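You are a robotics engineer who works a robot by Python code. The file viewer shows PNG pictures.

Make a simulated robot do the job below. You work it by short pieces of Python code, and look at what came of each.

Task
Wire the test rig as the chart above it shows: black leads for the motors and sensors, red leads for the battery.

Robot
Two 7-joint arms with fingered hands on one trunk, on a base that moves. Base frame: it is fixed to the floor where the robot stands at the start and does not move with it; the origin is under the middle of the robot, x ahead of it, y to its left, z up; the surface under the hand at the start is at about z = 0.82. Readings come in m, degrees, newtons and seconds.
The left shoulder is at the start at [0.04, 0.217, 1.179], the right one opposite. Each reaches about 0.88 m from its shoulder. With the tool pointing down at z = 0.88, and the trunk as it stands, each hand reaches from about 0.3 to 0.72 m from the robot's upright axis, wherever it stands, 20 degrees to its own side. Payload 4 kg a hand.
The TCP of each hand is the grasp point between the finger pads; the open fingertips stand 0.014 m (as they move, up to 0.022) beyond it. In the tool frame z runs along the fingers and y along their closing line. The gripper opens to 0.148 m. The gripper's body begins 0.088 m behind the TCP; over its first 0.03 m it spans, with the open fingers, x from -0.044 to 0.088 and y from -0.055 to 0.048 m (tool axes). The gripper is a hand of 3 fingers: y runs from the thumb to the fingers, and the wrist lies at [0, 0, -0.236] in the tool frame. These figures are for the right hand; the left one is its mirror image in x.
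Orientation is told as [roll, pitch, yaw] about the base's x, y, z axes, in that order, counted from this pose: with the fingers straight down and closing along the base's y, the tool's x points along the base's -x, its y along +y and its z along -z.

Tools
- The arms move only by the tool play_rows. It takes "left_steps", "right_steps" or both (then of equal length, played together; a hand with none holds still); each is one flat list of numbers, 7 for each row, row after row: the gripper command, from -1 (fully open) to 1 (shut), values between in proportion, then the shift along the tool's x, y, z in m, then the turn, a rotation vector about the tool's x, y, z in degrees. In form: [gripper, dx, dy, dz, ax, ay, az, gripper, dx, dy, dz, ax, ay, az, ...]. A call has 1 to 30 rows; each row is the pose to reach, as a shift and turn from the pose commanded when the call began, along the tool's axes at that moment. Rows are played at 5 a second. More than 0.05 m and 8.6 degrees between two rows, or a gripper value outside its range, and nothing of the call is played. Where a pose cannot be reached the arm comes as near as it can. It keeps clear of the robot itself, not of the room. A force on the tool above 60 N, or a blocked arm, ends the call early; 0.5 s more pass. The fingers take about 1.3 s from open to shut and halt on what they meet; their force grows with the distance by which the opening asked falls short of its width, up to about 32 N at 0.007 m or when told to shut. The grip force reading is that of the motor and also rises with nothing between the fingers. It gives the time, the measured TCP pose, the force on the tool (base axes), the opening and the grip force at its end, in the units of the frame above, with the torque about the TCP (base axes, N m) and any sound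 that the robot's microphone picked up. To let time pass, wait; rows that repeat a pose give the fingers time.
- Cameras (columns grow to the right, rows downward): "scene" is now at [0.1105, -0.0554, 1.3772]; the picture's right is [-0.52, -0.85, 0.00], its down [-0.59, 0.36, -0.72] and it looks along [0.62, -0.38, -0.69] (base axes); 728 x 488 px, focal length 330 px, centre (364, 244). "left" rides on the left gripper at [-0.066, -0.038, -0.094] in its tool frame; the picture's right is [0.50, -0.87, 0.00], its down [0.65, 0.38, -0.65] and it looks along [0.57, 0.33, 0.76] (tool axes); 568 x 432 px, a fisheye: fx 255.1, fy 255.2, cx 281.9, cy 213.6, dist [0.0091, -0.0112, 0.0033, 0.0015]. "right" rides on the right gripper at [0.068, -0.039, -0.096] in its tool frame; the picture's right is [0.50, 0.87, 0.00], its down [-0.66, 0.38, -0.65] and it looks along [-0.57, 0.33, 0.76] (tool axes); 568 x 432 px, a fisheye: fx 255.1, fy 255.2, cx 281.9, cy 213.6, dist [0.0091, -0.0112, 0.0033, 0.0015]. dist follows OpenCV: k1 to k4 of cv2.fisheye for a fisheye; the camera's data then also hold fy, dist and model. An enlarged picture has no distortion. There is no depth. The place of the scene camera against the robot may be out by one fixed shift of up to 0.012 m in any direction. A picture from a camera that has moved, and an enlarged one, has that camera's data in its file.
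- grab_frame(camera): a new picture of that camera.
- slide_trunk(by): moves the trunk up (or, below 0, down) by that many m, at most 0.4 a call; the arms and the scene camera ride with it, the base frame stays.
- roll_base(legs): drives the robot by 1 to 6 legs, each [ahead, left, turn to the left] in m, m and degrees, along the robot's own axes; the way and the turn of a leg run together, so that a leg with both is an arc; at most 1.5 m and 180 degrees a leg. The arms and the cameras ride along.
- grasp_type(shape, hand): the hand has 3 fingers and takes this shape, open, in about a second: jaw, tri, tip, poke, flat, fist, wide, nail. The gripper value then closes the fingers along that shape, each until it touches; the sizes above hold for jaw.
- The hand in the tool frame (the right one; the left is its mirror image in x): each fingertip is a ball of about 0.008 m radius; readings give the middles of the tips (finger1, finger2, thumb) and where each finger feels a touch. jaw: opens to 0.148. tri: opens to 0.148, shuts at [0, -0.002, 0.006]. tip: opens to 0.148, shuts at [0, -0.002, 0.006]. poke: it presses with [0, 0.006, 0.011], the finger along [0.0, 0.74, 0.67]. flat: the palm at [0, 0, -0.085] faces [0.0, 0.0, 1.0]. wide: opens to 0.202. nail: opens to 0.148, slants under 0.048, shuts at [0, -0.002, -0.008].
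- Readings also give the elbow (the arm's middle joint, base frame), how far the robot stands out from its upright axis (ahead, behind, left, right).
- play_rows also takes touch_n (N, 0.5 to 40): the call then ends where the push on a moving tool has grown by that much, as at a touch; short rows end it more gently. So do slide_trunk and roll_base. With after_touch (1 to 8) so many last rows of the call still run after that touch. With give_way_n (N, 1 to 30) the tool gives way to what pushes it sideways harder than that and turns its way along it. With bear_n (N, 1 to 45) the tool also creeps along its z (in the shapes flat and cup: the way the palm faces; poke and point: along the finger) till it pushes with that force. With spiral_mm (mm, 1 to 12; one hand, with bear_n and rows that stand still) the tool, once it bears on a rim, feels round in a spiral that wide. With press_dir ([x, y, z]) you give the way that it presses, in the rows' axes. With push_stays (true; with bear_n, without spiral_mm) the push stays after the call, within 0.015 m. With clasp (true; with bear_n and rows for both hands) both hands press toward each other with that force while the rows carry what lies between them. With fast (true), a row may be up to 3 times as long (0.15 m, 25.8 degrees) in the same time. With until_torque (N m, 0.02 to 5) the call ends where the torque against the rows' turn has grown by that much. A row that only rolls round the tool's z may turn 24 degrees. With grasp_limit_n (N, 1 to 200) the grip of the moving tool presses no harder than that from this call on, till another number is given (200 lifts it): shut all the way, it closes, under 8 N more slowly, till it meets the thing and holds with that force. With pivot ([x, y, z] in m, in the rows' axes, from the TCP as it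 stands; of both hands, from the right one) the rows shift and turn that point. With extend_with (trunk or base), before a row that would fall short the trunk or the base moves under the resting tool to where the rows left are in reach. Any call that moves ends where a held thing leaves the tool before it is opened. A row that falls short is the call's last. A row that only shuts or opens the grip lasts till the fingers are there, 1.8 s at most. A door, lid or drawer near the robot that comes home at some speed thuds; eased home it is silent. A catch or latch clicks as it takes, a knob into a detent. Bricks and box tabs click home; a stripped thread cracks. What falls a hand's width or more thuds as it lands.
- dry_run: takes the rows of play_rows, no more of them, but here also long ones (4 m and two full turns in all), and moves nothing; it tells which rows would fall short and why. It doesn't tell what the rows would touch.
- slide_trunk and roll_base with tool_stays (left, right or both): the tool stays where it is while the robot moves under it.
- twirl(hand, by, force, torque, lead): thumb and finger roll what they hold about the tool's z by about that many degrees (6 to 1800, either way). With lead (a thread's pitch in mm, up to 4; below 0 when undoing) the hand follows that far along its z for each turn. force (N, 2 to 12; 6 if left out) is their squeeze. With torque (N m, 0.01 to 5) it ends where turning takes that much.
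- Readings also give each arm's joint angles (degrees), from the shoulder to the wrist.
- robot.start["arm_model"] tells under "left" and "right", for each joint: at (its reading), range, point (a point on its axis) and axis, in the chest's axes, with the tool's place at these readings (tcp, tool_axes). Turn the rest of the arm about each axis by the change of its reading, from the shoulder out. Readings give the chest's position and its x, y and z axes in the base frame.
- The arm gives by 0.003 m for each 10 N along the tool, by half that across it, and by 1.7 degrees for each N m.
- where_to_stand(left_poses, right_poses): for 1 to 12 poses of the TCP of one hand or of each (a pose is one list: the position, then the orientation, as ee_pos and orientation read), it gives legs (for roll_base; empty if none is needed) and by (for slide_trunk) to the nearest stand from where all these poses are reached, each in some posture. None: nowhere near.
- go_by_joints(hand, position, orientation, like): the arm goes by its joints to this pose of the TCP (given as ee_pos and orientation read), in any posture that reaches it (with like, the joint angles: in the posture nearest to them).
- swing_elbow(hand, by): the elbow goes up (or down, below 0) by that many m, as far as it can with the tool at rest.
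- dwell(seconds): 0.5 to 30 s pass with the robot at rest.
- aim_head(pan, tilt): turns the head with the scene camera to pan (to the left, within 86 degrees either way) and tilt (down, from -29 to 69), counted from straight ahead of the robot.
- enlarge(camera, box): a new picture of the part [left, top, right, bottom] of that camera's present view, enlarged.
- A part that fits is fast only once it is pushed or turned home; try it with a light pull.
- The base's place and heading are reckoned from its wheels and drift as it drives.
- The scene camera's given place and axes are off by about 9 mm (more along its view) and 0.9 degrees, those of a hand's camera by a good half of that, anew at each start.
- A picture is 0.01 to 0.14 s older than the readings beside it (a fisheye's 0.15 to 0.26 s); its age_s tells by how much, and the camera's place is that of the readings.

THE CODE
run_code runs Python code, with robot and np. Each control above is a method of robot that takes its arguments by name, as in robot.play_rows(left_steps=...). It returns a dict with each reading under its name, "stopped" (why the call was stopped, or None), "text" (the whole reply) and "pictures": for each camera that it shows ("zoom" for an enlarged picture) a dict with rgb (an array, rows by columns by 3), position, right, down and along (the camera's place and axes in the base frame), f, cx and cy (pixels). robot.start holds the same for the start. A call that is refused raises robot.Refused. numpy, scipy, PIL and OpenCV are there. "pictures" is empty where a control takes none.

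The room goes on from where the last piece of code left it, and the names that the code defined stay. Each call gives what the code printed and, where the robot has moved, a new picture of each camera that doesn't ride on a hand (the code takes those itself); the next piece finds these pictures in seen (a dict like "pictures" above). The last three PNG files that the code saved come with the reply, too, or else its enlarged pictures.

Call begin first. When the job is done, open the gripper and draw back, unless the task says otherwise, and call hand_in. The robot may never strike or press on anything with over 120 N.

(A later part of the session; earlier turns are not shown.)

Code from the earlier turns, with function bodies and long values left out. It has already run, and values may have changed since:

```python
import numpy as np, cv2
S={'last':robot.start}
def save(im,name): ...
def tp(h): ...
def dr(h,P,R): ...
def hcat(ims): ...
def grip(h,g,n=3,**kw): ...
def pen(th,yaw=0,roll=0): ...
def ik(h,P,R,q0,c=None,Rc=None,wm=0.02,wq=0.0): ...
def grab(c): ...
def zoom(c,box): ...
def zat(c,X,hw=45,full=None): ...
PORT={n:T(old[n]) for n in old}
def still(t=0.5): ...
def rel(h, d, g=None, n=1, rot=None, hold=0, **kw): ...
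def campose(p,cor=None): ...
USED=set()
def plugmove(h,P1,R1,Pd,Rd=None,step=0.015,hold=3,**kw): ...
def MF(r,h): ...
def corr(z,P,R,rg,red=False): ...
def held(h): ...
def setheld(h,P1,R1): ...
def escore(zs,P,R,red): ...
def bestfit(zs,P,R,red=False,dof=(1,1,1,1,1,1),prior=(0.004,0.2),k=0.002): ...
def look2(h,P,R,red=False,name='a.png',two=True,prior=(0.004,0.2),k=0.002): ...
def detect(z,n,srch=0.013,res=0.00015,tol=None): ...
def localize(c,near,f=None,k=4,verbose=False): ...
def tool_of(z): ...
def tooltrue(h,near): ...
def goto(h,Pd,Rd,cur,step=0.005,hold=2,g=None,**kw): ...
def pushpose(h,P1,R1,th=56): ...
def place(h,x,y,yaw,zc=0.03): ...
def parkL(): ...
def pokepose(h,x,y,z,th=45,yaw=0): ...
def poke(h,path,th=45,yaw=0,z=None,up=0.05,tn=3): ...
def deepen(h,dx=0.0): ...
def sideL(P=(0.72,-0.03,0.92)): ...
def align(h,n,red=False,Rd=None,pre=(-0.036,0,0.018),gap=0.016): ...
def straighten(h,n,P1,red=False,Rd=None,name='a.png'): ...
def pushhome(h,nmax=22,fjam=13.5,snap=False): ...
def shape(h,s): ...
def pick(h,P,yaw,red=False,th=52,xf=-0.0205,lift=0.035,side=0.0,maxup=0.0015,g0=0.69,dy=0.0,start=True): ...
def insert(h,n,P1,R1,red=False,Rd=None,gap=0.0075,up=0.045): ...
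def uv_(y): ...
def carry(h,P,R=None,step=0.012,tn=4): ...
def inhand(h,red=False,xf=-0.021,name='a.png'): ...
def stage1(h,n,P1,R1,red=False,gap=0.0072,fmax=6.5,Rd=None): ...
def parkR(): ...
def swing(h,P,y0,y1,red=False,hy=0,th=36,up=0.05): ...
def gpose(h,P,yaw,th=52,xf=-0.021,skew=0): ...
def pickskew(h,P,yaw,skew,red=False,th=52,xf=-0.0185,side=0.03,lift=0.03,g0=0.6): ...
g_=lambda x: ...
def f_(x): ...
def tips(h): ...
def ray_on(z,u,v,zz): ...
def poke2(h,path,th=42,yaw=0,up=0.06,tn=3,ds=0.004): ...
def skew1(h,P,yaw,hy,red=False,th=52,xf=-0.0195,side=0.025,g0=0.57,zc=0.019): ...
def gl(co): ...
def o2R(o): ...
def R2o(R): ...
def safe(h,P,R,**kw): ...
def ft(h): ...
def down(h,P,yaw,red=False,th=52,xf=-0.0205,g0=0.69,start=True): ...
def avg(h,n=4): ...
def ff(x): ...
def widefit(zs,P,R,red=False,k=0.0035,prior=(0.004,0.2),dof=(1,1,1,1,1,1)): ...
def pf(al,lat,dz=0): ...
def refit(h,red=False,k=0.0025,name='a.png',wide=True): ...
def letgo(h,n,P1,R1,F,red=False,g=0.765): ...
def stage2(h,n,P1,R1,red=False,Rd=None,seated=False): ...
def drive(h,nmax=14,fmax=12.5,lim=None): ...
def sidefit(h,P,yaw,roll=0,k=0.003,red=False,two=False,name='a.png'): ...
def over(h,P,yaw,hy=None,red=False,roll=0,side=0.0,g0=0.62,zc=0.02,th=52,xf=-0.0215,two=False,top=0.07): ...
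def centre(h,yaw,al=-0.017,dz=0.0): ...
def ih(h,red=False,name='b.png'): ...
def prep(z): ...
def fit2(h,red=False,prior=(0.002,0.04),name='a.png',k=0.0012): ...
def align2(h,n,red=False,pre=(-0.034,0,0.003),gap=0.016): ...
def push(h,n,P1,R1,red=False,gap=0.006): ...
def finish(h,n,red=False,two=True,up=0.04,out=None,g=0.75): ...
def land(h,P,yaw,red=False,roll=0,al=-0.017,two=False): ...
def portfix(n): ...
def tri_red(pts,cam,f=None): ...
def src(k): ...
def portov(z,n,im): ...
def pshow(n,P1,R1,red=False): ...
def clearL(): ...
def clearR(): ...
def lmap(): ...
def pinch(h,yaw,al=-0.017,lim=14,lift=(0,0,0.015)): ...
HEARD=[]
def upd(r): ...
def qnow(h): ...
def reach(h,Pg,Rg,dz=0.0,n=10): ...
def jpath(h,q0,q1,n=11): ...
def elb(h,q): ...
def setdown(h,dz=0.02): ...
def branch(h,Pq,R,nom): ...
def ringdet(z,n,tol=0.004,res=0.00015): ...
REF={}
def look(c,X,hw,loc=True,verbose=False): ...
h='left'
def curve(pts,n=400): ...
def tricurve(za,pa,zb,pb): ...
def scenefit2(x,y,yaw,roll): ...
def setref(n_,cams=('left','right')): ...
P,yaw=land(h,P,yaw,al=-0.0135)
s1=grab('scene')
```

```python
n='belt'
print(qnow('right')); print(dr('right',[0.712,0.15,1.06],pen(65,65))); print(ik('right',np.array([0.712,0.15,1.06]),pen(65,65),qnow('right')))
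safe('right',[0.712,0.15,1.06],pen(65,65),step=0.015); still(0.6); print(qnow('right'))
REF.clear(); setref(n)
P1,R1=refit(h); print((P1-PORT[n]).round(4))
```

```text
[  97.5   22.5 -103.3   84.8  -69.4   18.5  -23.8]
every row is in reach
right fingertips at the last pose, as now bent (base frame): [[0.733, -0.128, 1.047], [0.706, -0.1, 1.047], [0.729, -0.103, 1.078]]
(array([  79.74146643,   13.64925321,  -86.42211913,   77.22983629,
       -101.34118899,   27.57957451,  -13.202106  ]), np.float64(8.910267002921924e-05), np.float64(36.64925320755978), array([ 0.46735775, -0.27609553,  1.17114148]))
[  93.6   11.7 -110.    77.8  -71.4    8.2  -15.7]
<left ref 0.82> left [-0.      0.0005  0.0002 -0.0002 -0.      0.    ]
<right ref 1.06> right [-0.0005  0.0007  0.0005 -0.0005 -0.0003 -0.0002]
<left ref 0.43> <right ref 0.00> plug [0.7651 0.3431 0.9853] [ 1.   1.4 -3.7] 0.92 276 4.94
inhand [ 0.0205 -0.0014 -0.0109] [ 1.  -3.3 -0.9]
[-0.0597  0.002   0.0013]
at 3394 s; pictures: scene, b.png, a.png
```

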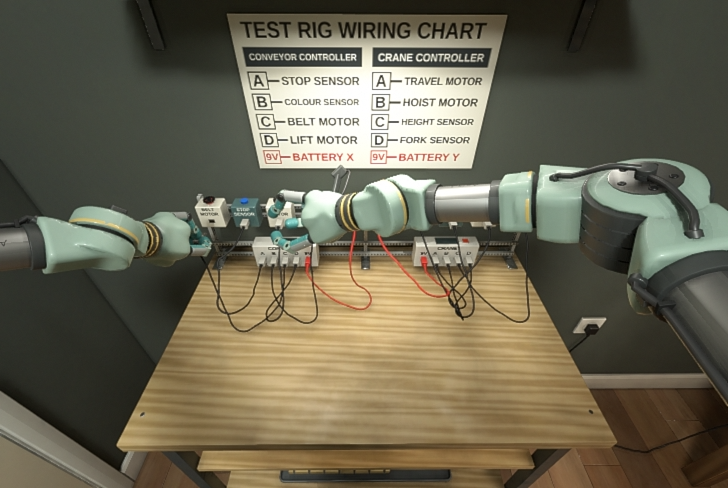

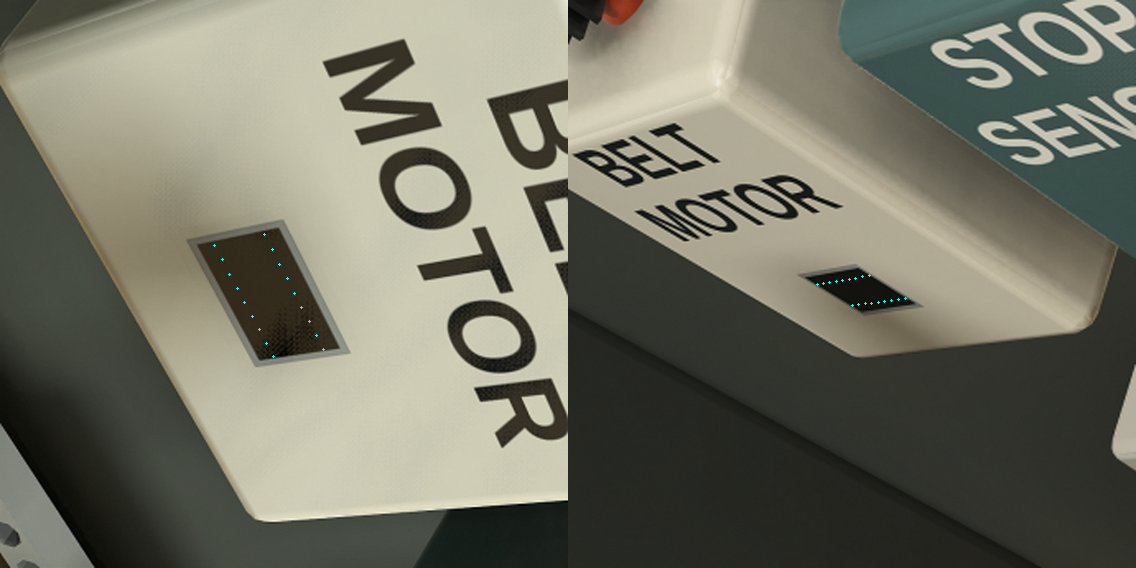

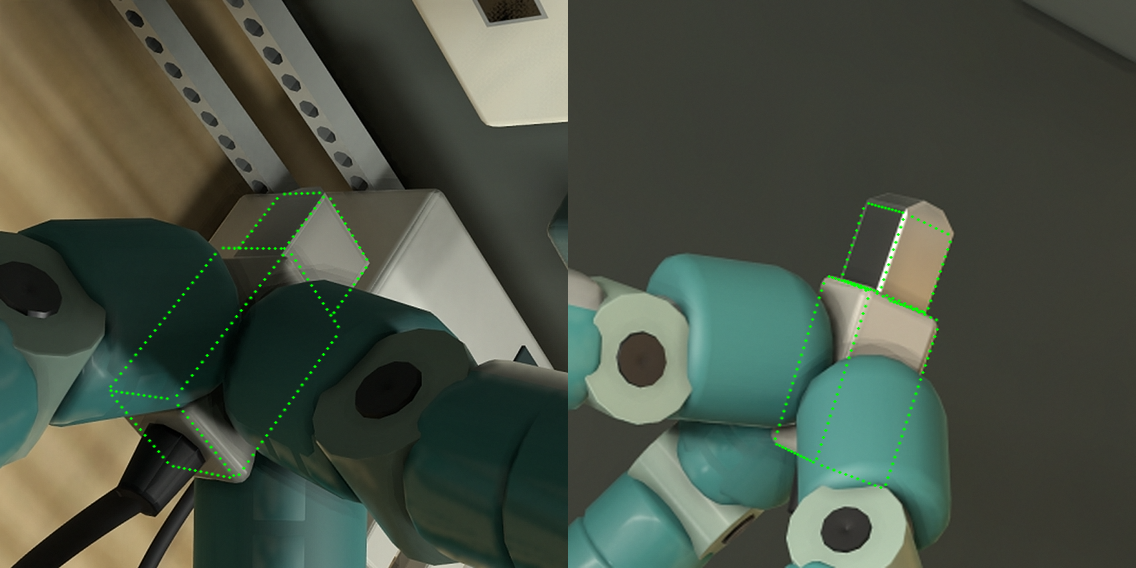

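```python
r=plugmove(h,P1,R1,PORT[n]+[-0.030,0,0.0],np.eye(3),step=0.005,touch_n=3); print(r['stopped']); still(0.6)
setref(n); P1,R1=refit(h,k=0.002); print((P1-PORT[n]).round(4)); pshow(n,P1,R1); print(ft(h))
```

```text
None
<left ref 0.60> left [-0.      0.0006  0.0001 -0.0002 -0.      0.    ]
<right ref 0.86> right [-0.0005  0.0007  0.0005 -0.0006 -0.0003 -0.0002]
<left ref 0.63> <right ref 0.87> plug [0.7942 0.3411 0.9841] [-1.3  2.   0.8] 0.82 230 4.8
inhand [ 0.0188 -0.0006 -0.0095] [-0.6 -1.8  0. ]
[-0.0306 -0.      0.0001]
left 0.62 [ 0.  0. -0.]; right 0.86 [ 0.     -0.0001  0.    ]; 
w 0.0102 f 13.7 r=[0.0117 0.0126 0.0058] z=[0.0049 0.0045 0.0026] F=[-0.  -0.  -0.2] touch=[[-0.0072, 0.0029, 0.0057], [0.0068, 0.0028, 0.0053], [0.0002, -0.0011, 0.0058]]
at 3396 s; pictures: scene, b.png, a.png
```

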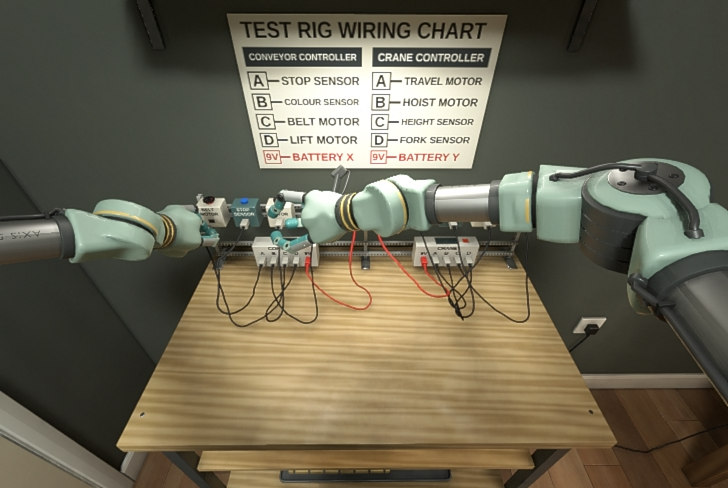

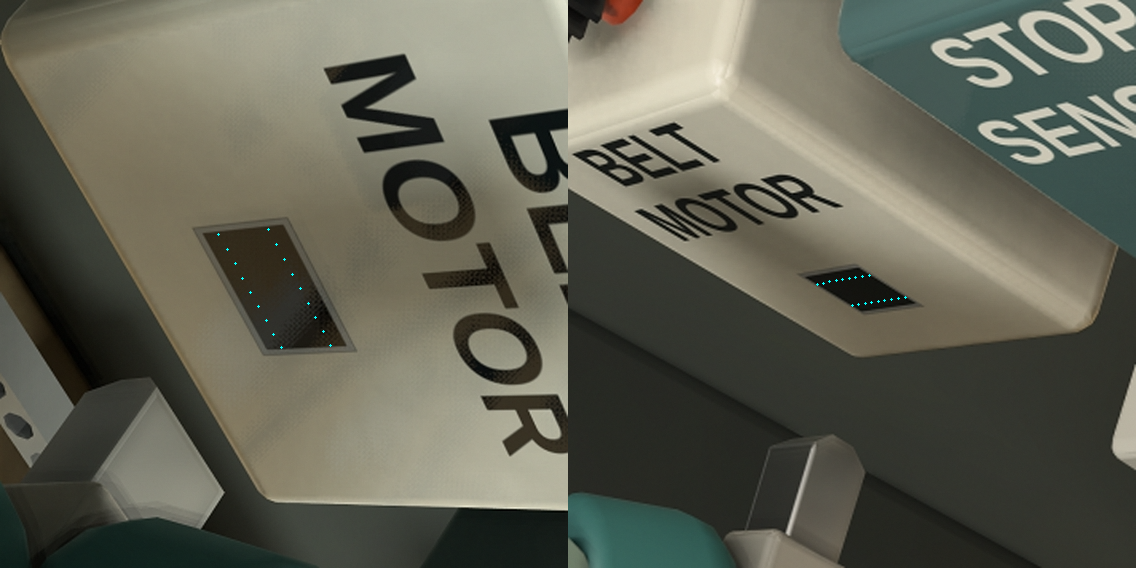

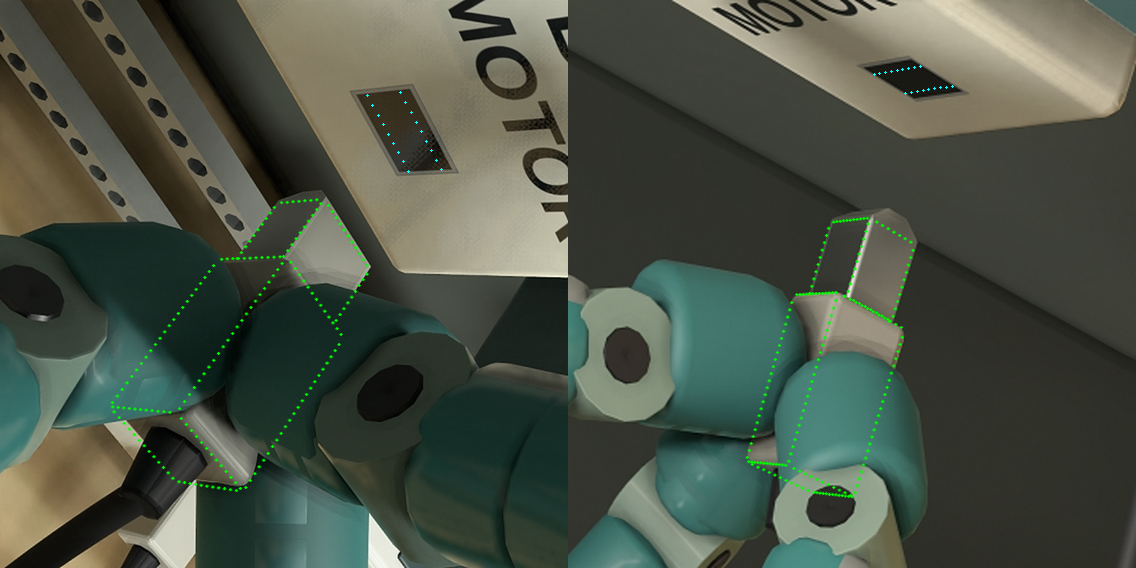

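```python
r=plugmove(h,P1,R1,PORT[n]+[-0.0175,0,0.0],np.eye(3),step=0.004,touch_n=3); print(r['stopped']); still(0.6)
REF['hold']=False; REF['min']=0.45
P1,R1=refit(h,k=0.0015); print((P1-PORT[n]).round(4),(P1+R1[:,0]*0.012-PORT[n]).round(4)); pshow(n,P1,R1); print(ft(h))
```

```text
None
<left ref 0.53> <right ref 0.77> plug [0.8072 0.3407 0.9837] [-0.3  0.9 -0.5] 0.82 230 4.68
inhand [ 0.0193 -0.0011 -0.01  ] [-0.3 -0.7 -0.5]
[-0.0176 -0.0004 -0.0003] [-0.0056 -0.0006 -0.0005]
left 0.52 [ 0. -0.  0.]; right 0.77 [ 0. -0.  0.]; 
w 0.0102 f 13.9 r=[0.0117 0.0126 0.0058] z=[0.0049 0.0045 0.0026] F=[-0.  -0.2 -0.2] touch=[[-0.0067, 0.0025, 0.0055], [0.0074, 0.0021, 0.0053], [0.0005, -0.0011, 0.0059]]
at 3399 s; pictures: scene, a.png
```

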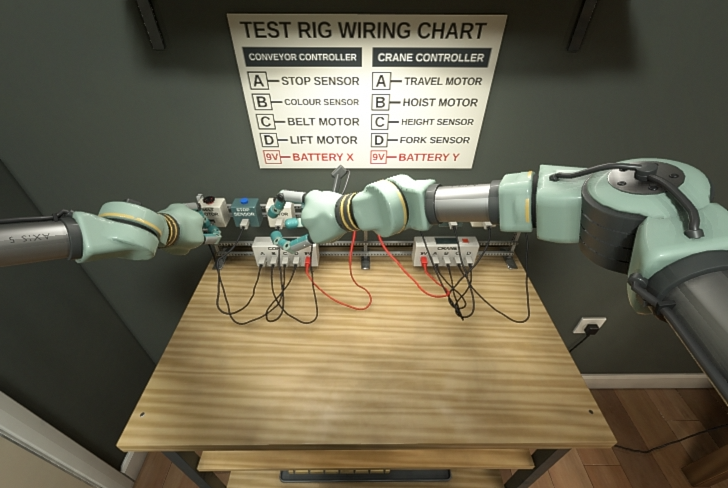

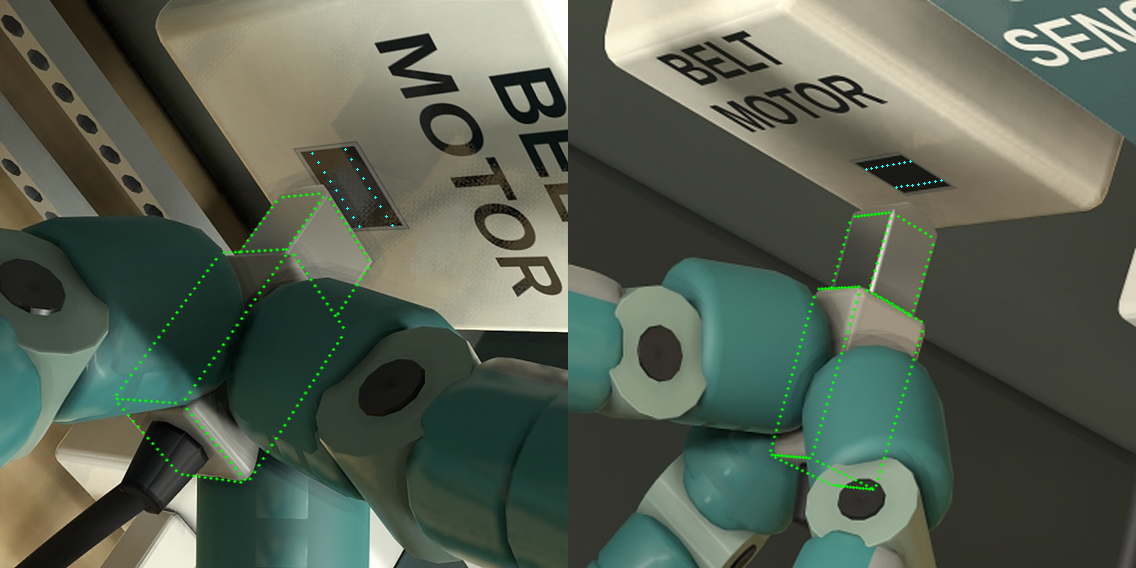

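```python
REF['hold']=True
snap,P1,R1=push(h,n,P1,R1)
```

```text
[(-0.3, 0.2, -0.1), (-0.1, -0.2, -0.0), (-0.3, 0.3, -0.3), (0.0, -0.1, 0.2), (-0.1, -0.3, 0.0), (-0.1, 0.2, -0.3), (-0.2, 0.1, -0.0), (-1.7, -0.5, -0.3), (-2.1, -0.6, -0.1), (-2.9, -0.2, 0.1), (-3.0, -0.5, 0.1), (-2.5, -0.3, 0.3), (-3.3, 0.1, 0.2), (-4.4, 0.0, 0.5)] 0.011
<left ref 0.00> <right ref 0.09> plug [0.8191 0.3419 0.9837] [0.6 1.8 0.9] 0.92 142 4.37
in [-0.0057  0.0008 -0.0003]
[heard snap ]
[(-5.0, -0.1, 0.1), (-6.2, -0.1, 0.4), (-7.6, 0.2, 0.3), (-7.8, -0.1, 0.8), (-10.0, -0.2, 0.6), (-7.3, -0.1, 0.4), 'snap', (-7.1, 0.1, 0.0), (-7.9, 0.1, 0.9), (-8.8, 0.4, 0.5), (-10.8, -0.6, 0.5)]
w 0.0100 f 23.3 r=[0.0122 0.0121 0.0042] z=[0.0038 0.0044 0.0018] F=[-10.8  -0.6   0.5] touch=[[-0.0064, 0.0032, 0.0038], [0.0068, 0.0028, 0.003], [0.0003, 0.0003, 0.005]]
<left ref 0.00> <right ref 0.03> plug [0.8246 0.3429 0.984 ] [ 8.  -2.3  4.6] 0.91 100 4.32
snap True [-0.0002  0.0018  0.    ]
at 3421 s; pictures: scene, b.png, a.png
```

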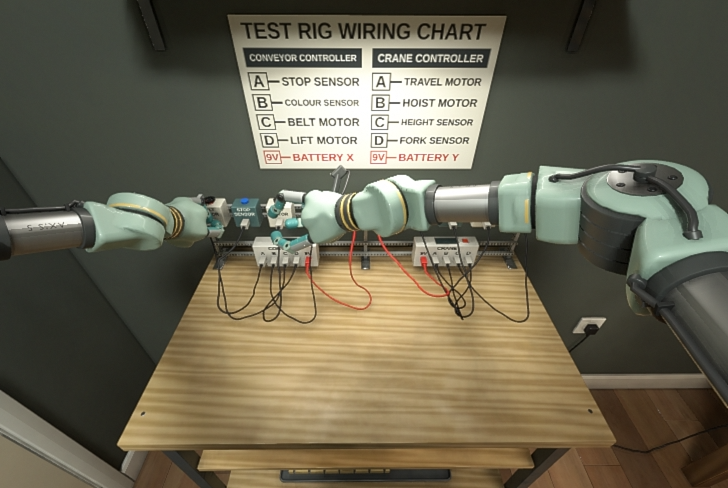

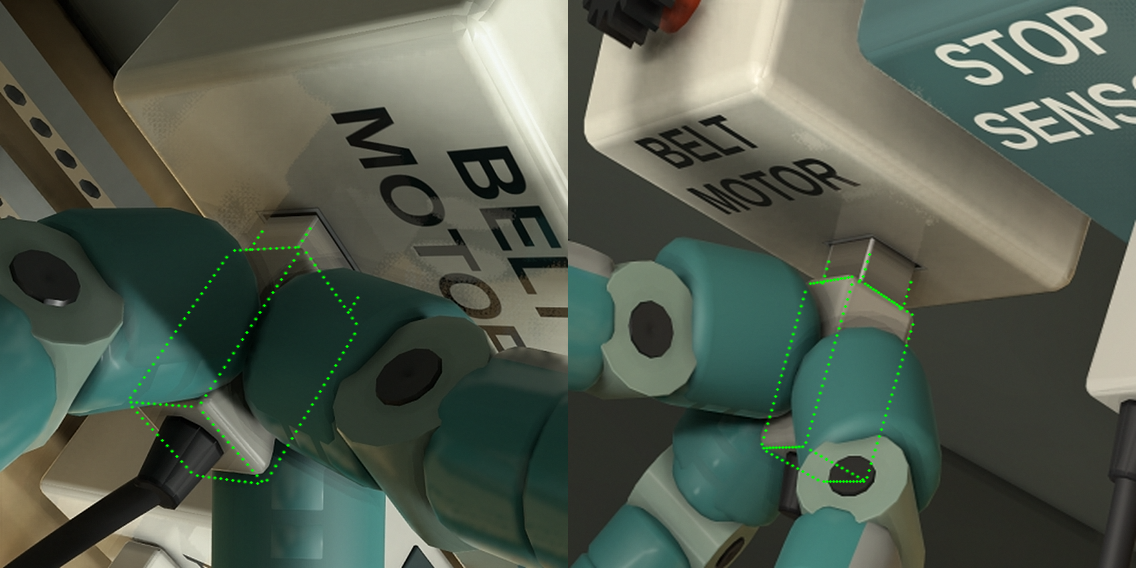

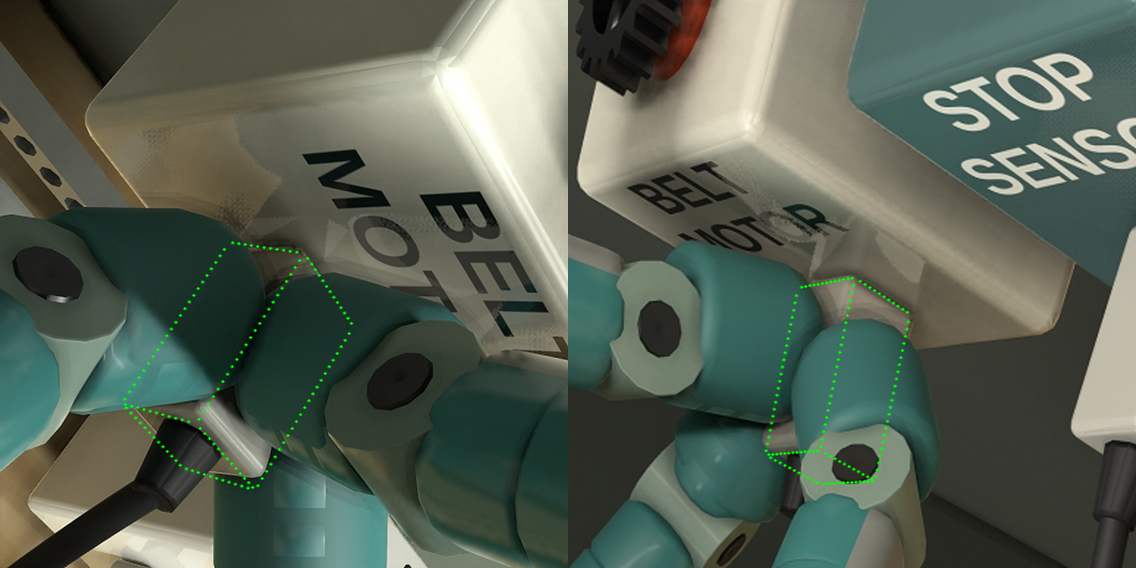

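```python
finish(h,n)
r=rel(h,[-0.05,0,0.03],n=4,touch_n=3); print(r['stopped'],MF(r,h).round(1))
REF.clear()
zr=look('right',PORT[n]-[0.01,0,0],30,loc=False); zl=look('left',PORT[n]-[0.01,0,0],55,loc=False)
save(hcat([zl['rgb'],zr['rgb']]),'a.png'); print(len(USED),sorted(USED))
```

```text
pull [-10.1, -8.1, -5.8, -3.6, -2.5, -0.3, 1.6, 2.7]
open [0.1 0.6 0. ] None
[-0.5 -0.7  0. ]
<left ref 0.06> <right ref 0.06> plug [0.8253 0.3421 0.9832] [ 3.9 -0.4 -0.7] 0.97 269 5.49
belt gap [ 0.0005  0.001  -0.0008]
None [ 0.5 -0.4  0. ]
20 ['bX', 'bY', 'belt', 'c9', 'cA', 'cB', 'cC', 'cD', 'colour', 'fork', 'height', 'hoist', 'k9', 'kA', 'kB', 'kC', 'kD', 'lift', 'stop', 'travel']
at 3434 s; pictures: scene, b.png, a.png
```

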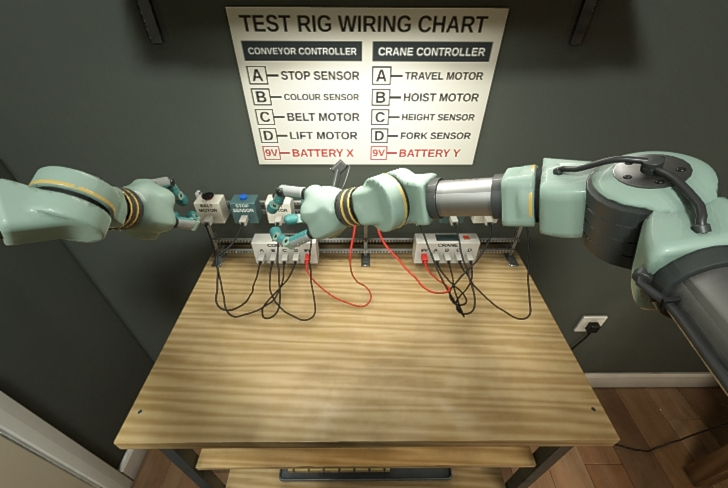

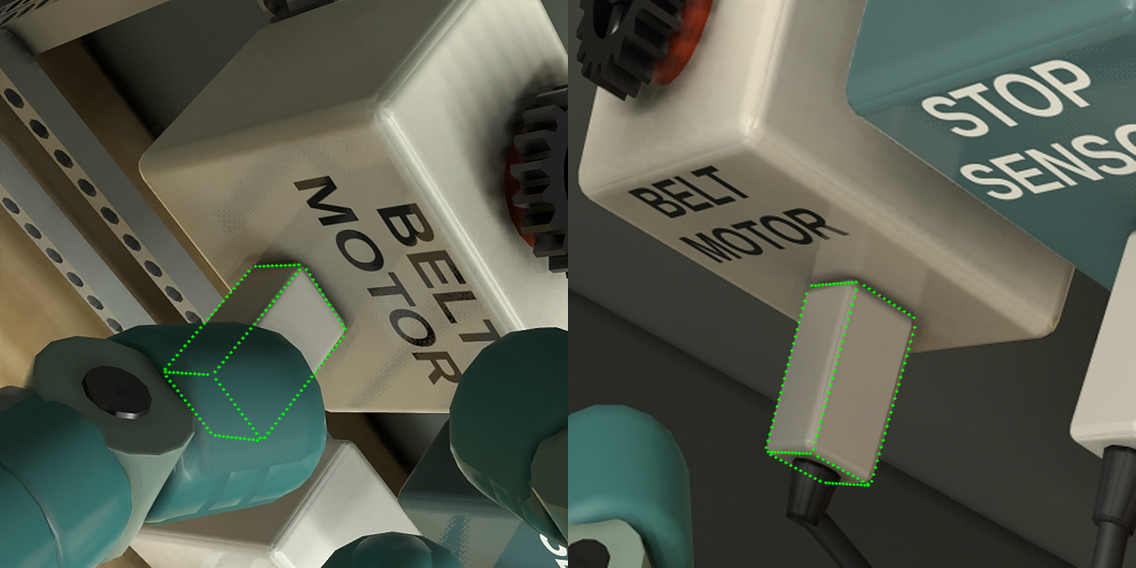

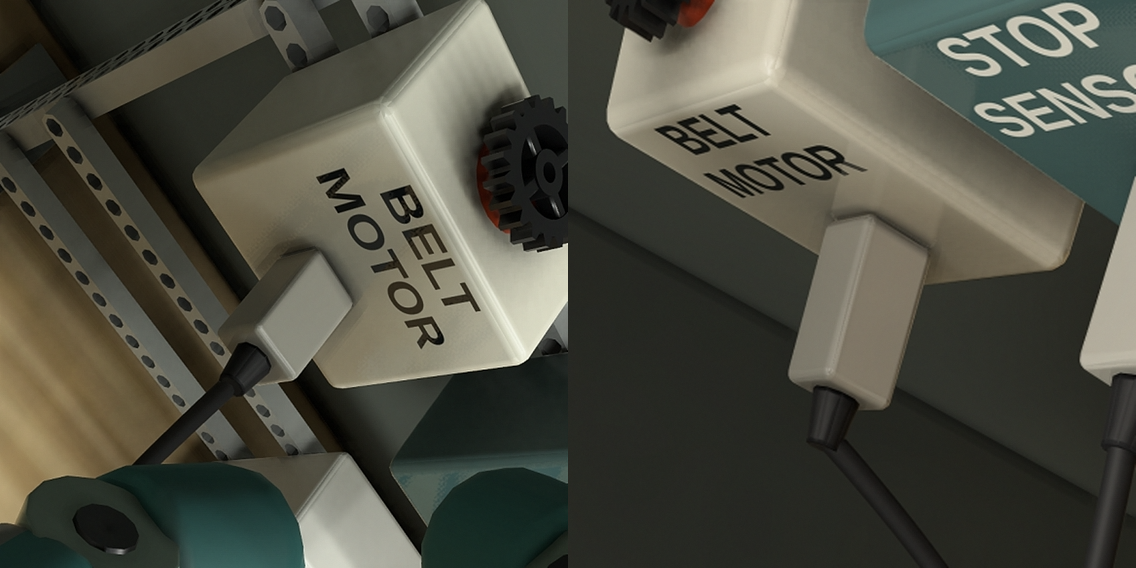

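```python
clearL()
def inspect(c,names,name='a.png',half=0.024,per=5):
    ims=[]
    for n_ in names:
        f=grab(c); X=PORT[n_]-[0.008,0,0]; dist=np.linalg.norm(campose(f)[0]-X)
        z=look(c,X,float(np.clip(half/dist*255,14,60)),loc=False)
        im=np.zeros((568,568,3),np.uint8) if z is None else np.ascontiguousarray(z['rgb'].copy())
        im=cv2.resize(im,(380,380),interpolation=cv2.INTER_AREA); cv2.putText(im,n_,(8,28),0,0.9,(0,255,255),2); ims.append(im)
    while len(ims)%per: ims.append(np.zeros_like(ims[0]))
    save(np.vstack([np.hstack(ims[i:i+per]) for i in range(0,len(ims),per)]),name)
safe('right',[0.712,0.09,1.06],pen(62,60),step=0.015); still(0.5)
inspect('right',['cA','cB','cC','cD','c9','belt','stop','lift','colour'],per=5)
save(grab('right')['rgb'],'b.png')
```

```text
at 3438 s; pictures: scene, a.png, b.png
```

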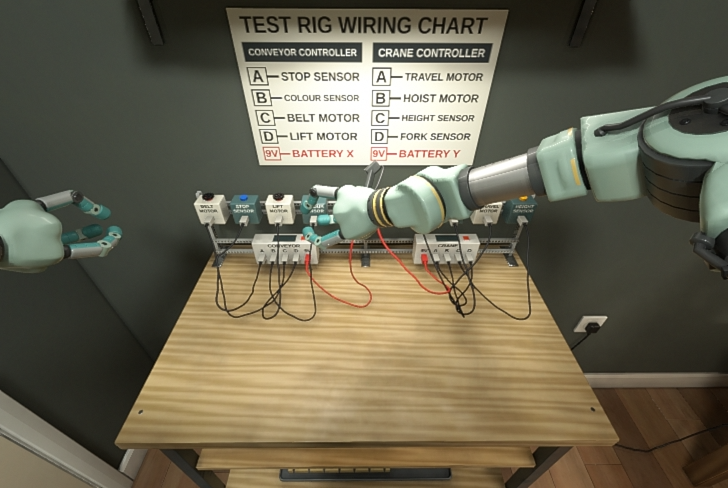

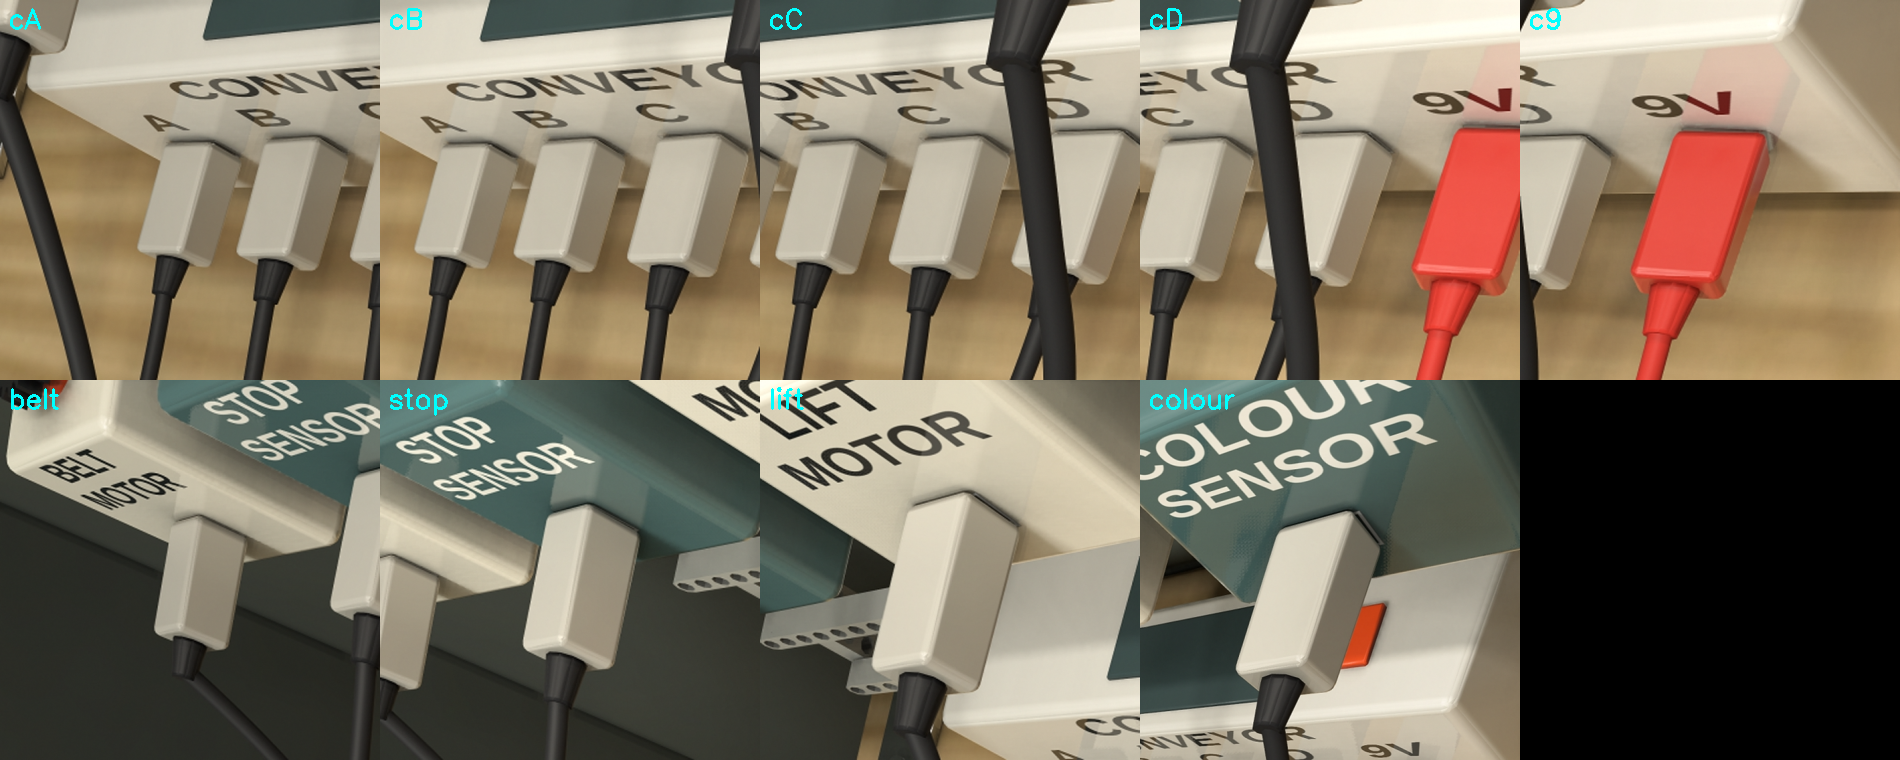

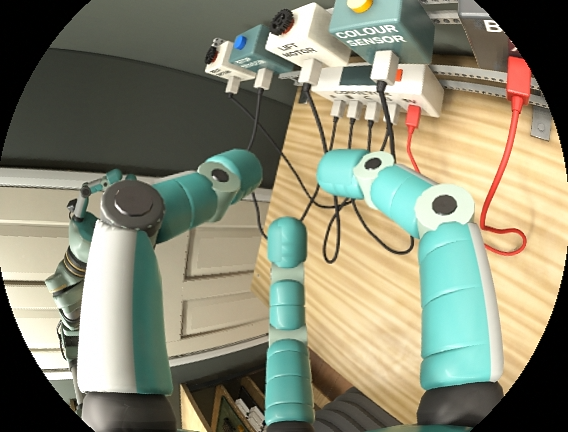

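```python
safe('right',[0.70,-0.05,1.09],pen(62,60),step=0.02); still(0.5)
inspect('right',['bX','bY','hoist'],per=3,name='b.png')
safe('right',[0.70,-0.26,1.07],pen(62,55),step=0.02); still(0.5); print(qnow('right'))
inspect('right',['k9','kA','kB','kC','kD','hoist','fork','travel','height'],per=5)
save(grab('right')['rgb'],'c.png')
```

```text
[ 83.2  59.8 -87.9  86.  -57.3  42.7 -66.6]
at 3445 s; pictures: scene, b.png, a.png, c.png
```

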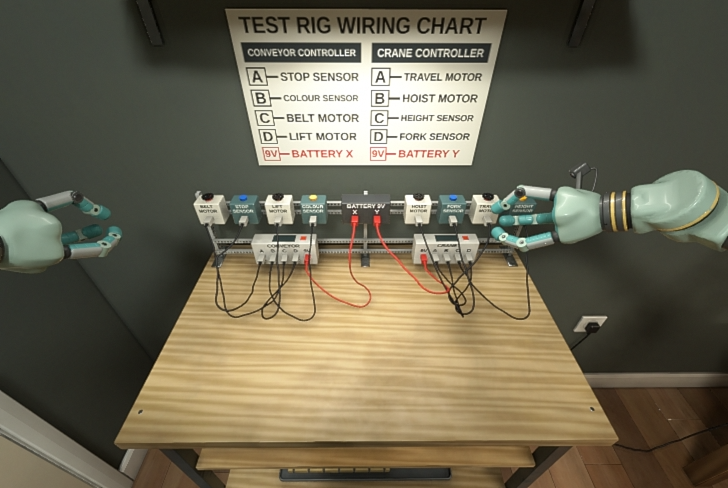

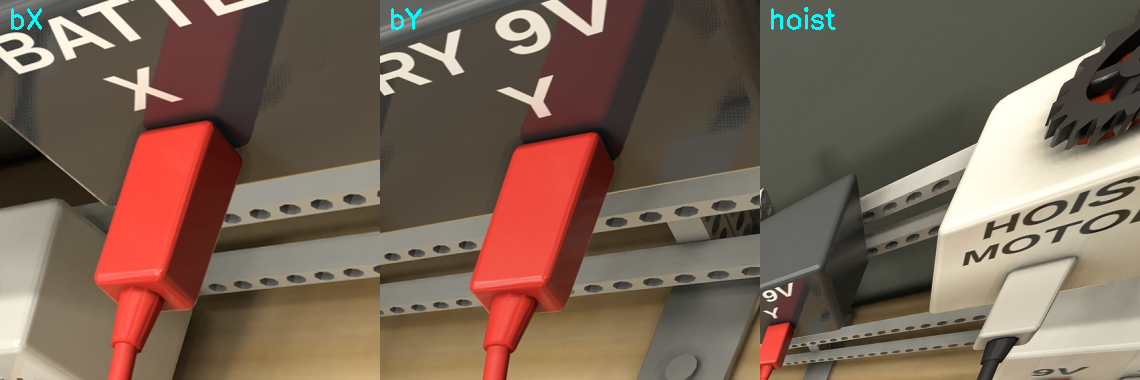

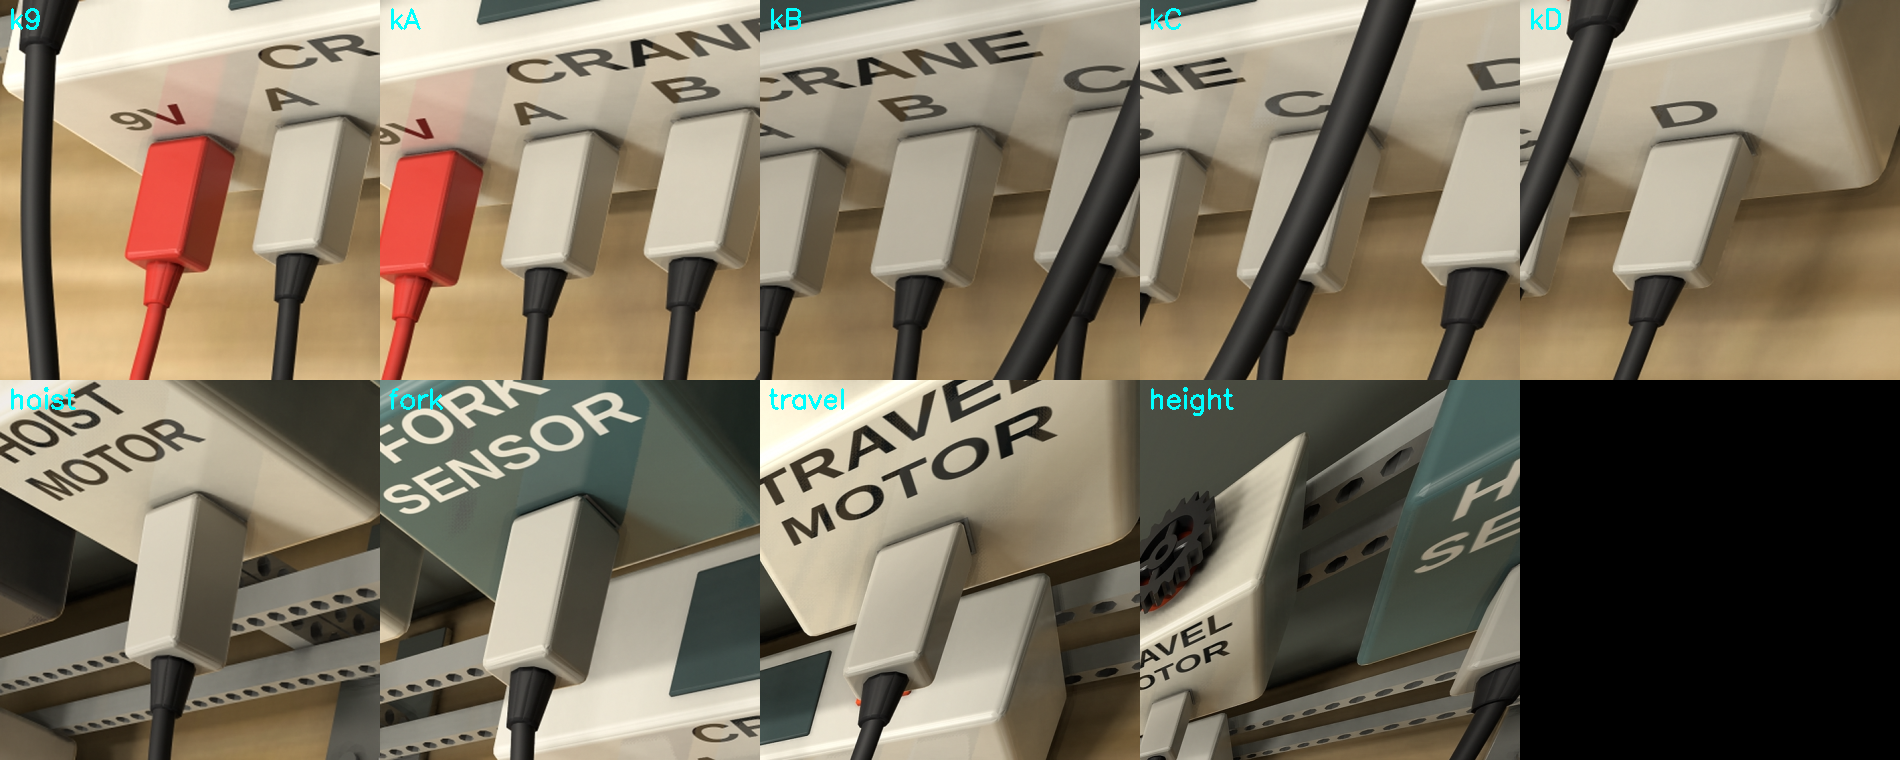

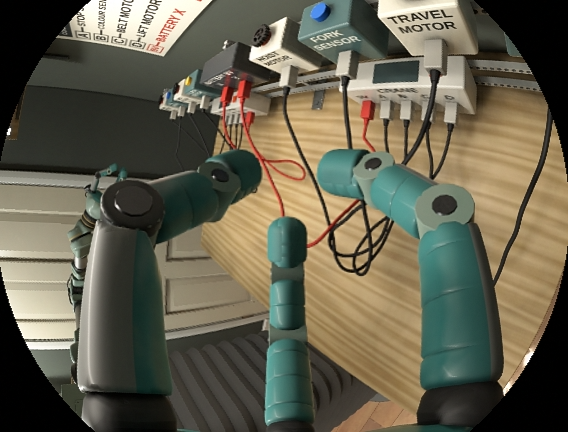

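```python
safe('right',[0.69,-0.37,1.07],pen(62,50),step=0.02); still(0.5); print(qnow('right'))
inspect('right',['height','kC','kD'],per=3,name='b.png')
safe('right',[0.60,-0.36,1.10],pen(62,50),step=0.02); still(0.5)
z1=look('right',np.array([0.745,-0.225,0.90]),100,loc=False)
z2=zat('scene',np.array([0.75,-0.22,0.90]),105)
save(cv2.resize(z1['rgb'],(900,900),interpolation=cv2.INTER_CUBIC),'a.png'); save(cv2.resize(z2['rgb'],None,fx=1.6,fy=1.6,interpolation=cv2.INTER_CUBIC),'c.png')
```

```text
[ 83.9  66.7 -87.9  76.2 -51.4  53.7 -80.4]
at 3449 s; pictures: scene, b.png, a.png, c.png
```

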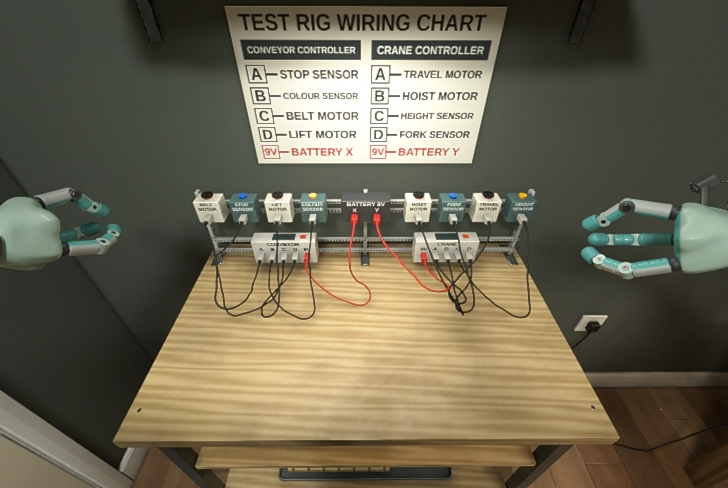

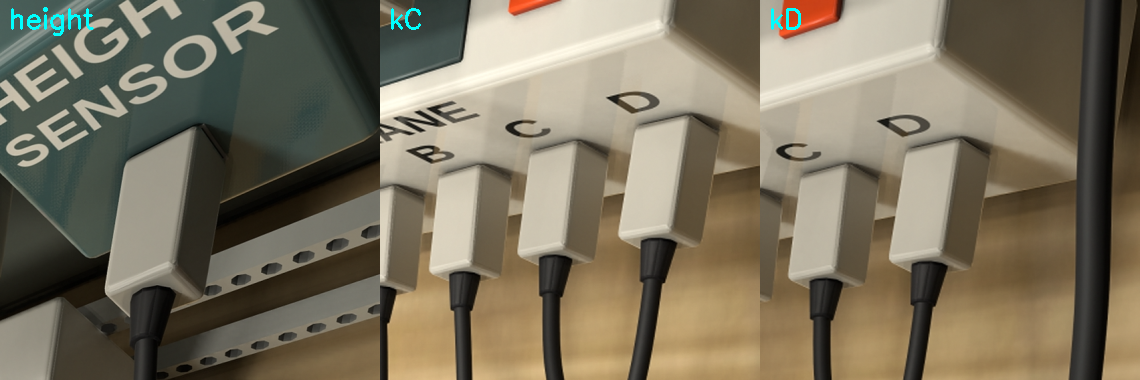

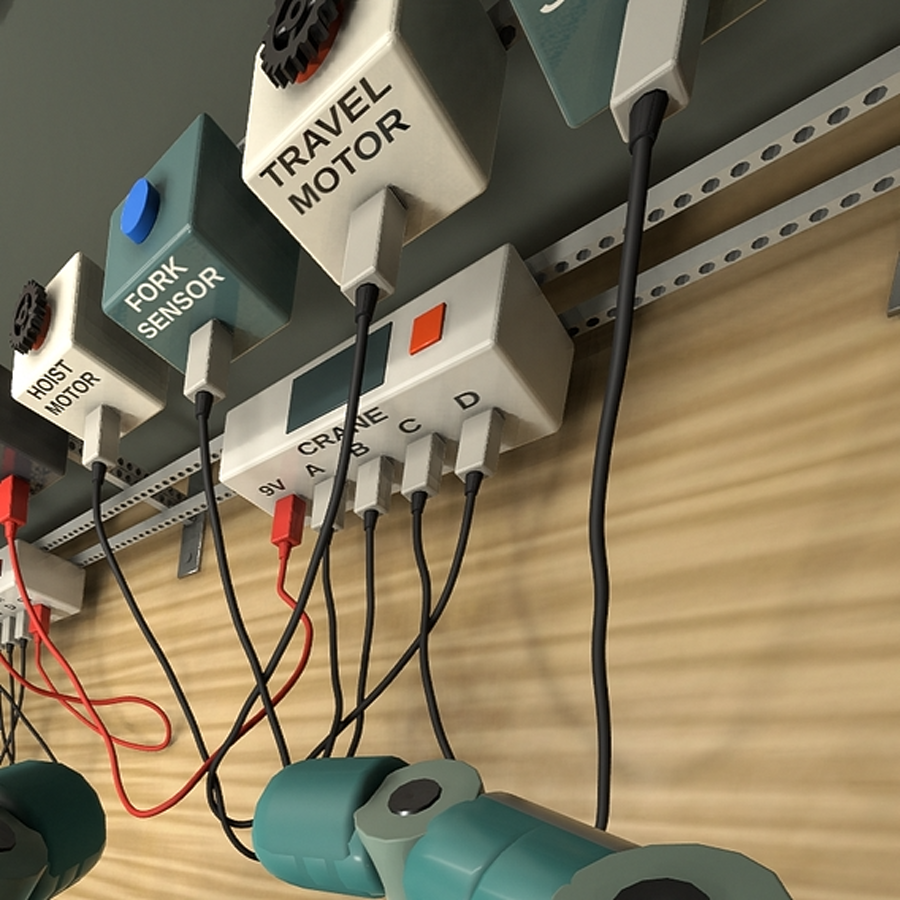

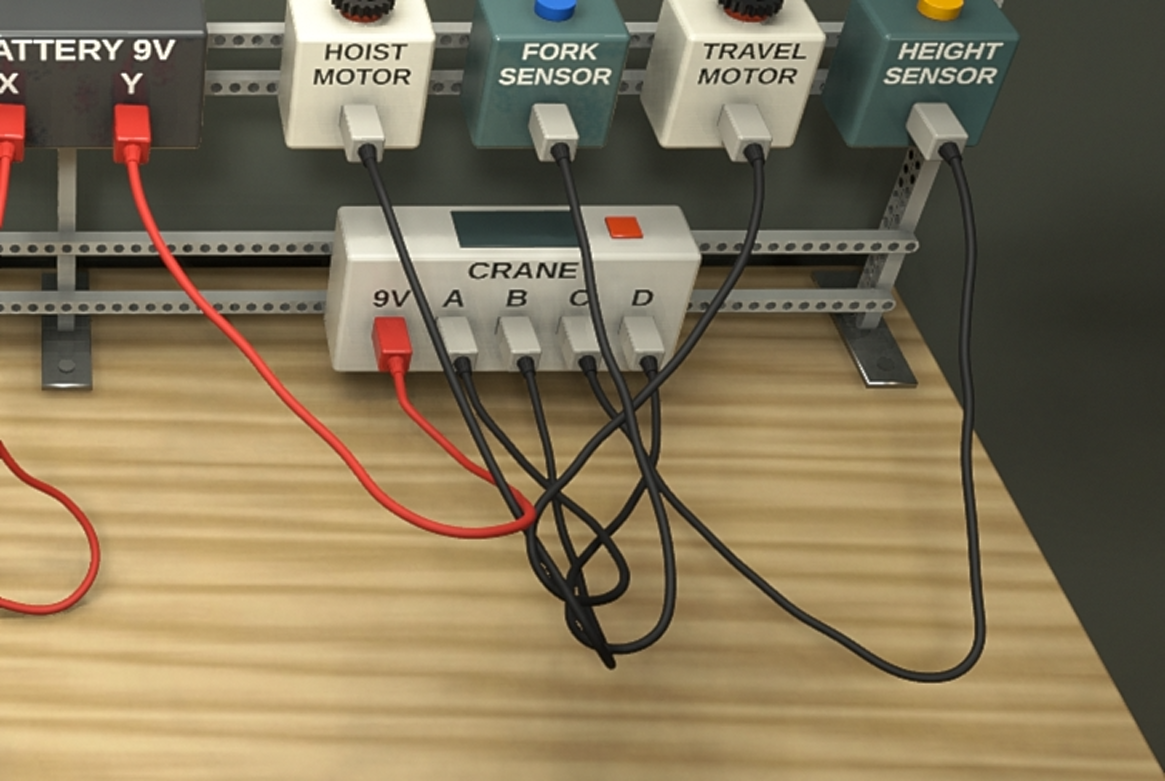

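```python
safe('right',[0.52,-0.38,1.14],pen(62,45),step=0.02,g=-1)
safe('left',[0.56,0.44,1.14],pen(58,-20),step=0.02,g=-1)
grip('left',-1,6); grip('right',-1,6); still(3.0)
print(S['last']['left_width'],S['last']['right_width'],tp('left')[0],tp('right')[0])
z2=zat('scene',np.array([0.75,0.19,0.90]),105)
save(cv2.resize(z2['rgb'],None,fx=1.6,fy=1.6,interpolation=cv2.INTER_CUBIC),'a.png')
save(zoom('scene',[215,0,515,201])['rgb'],'b.png')
print(HEARD[-12:])
```

```text
0.1472 0.1468 [0.55847655 0.44155651 1.1386    ] [ 0.51942755 -0.38059827  1.14      ]
[(2689.0, 'snap'), (2776.0, 'snap'), (2925.6, 'snap'), (3029.7, 'snap'), (3334.0, 'snap'), (3417.6, 'snap')]
at 3459 s; pictures: scene, a.png, b.png
```

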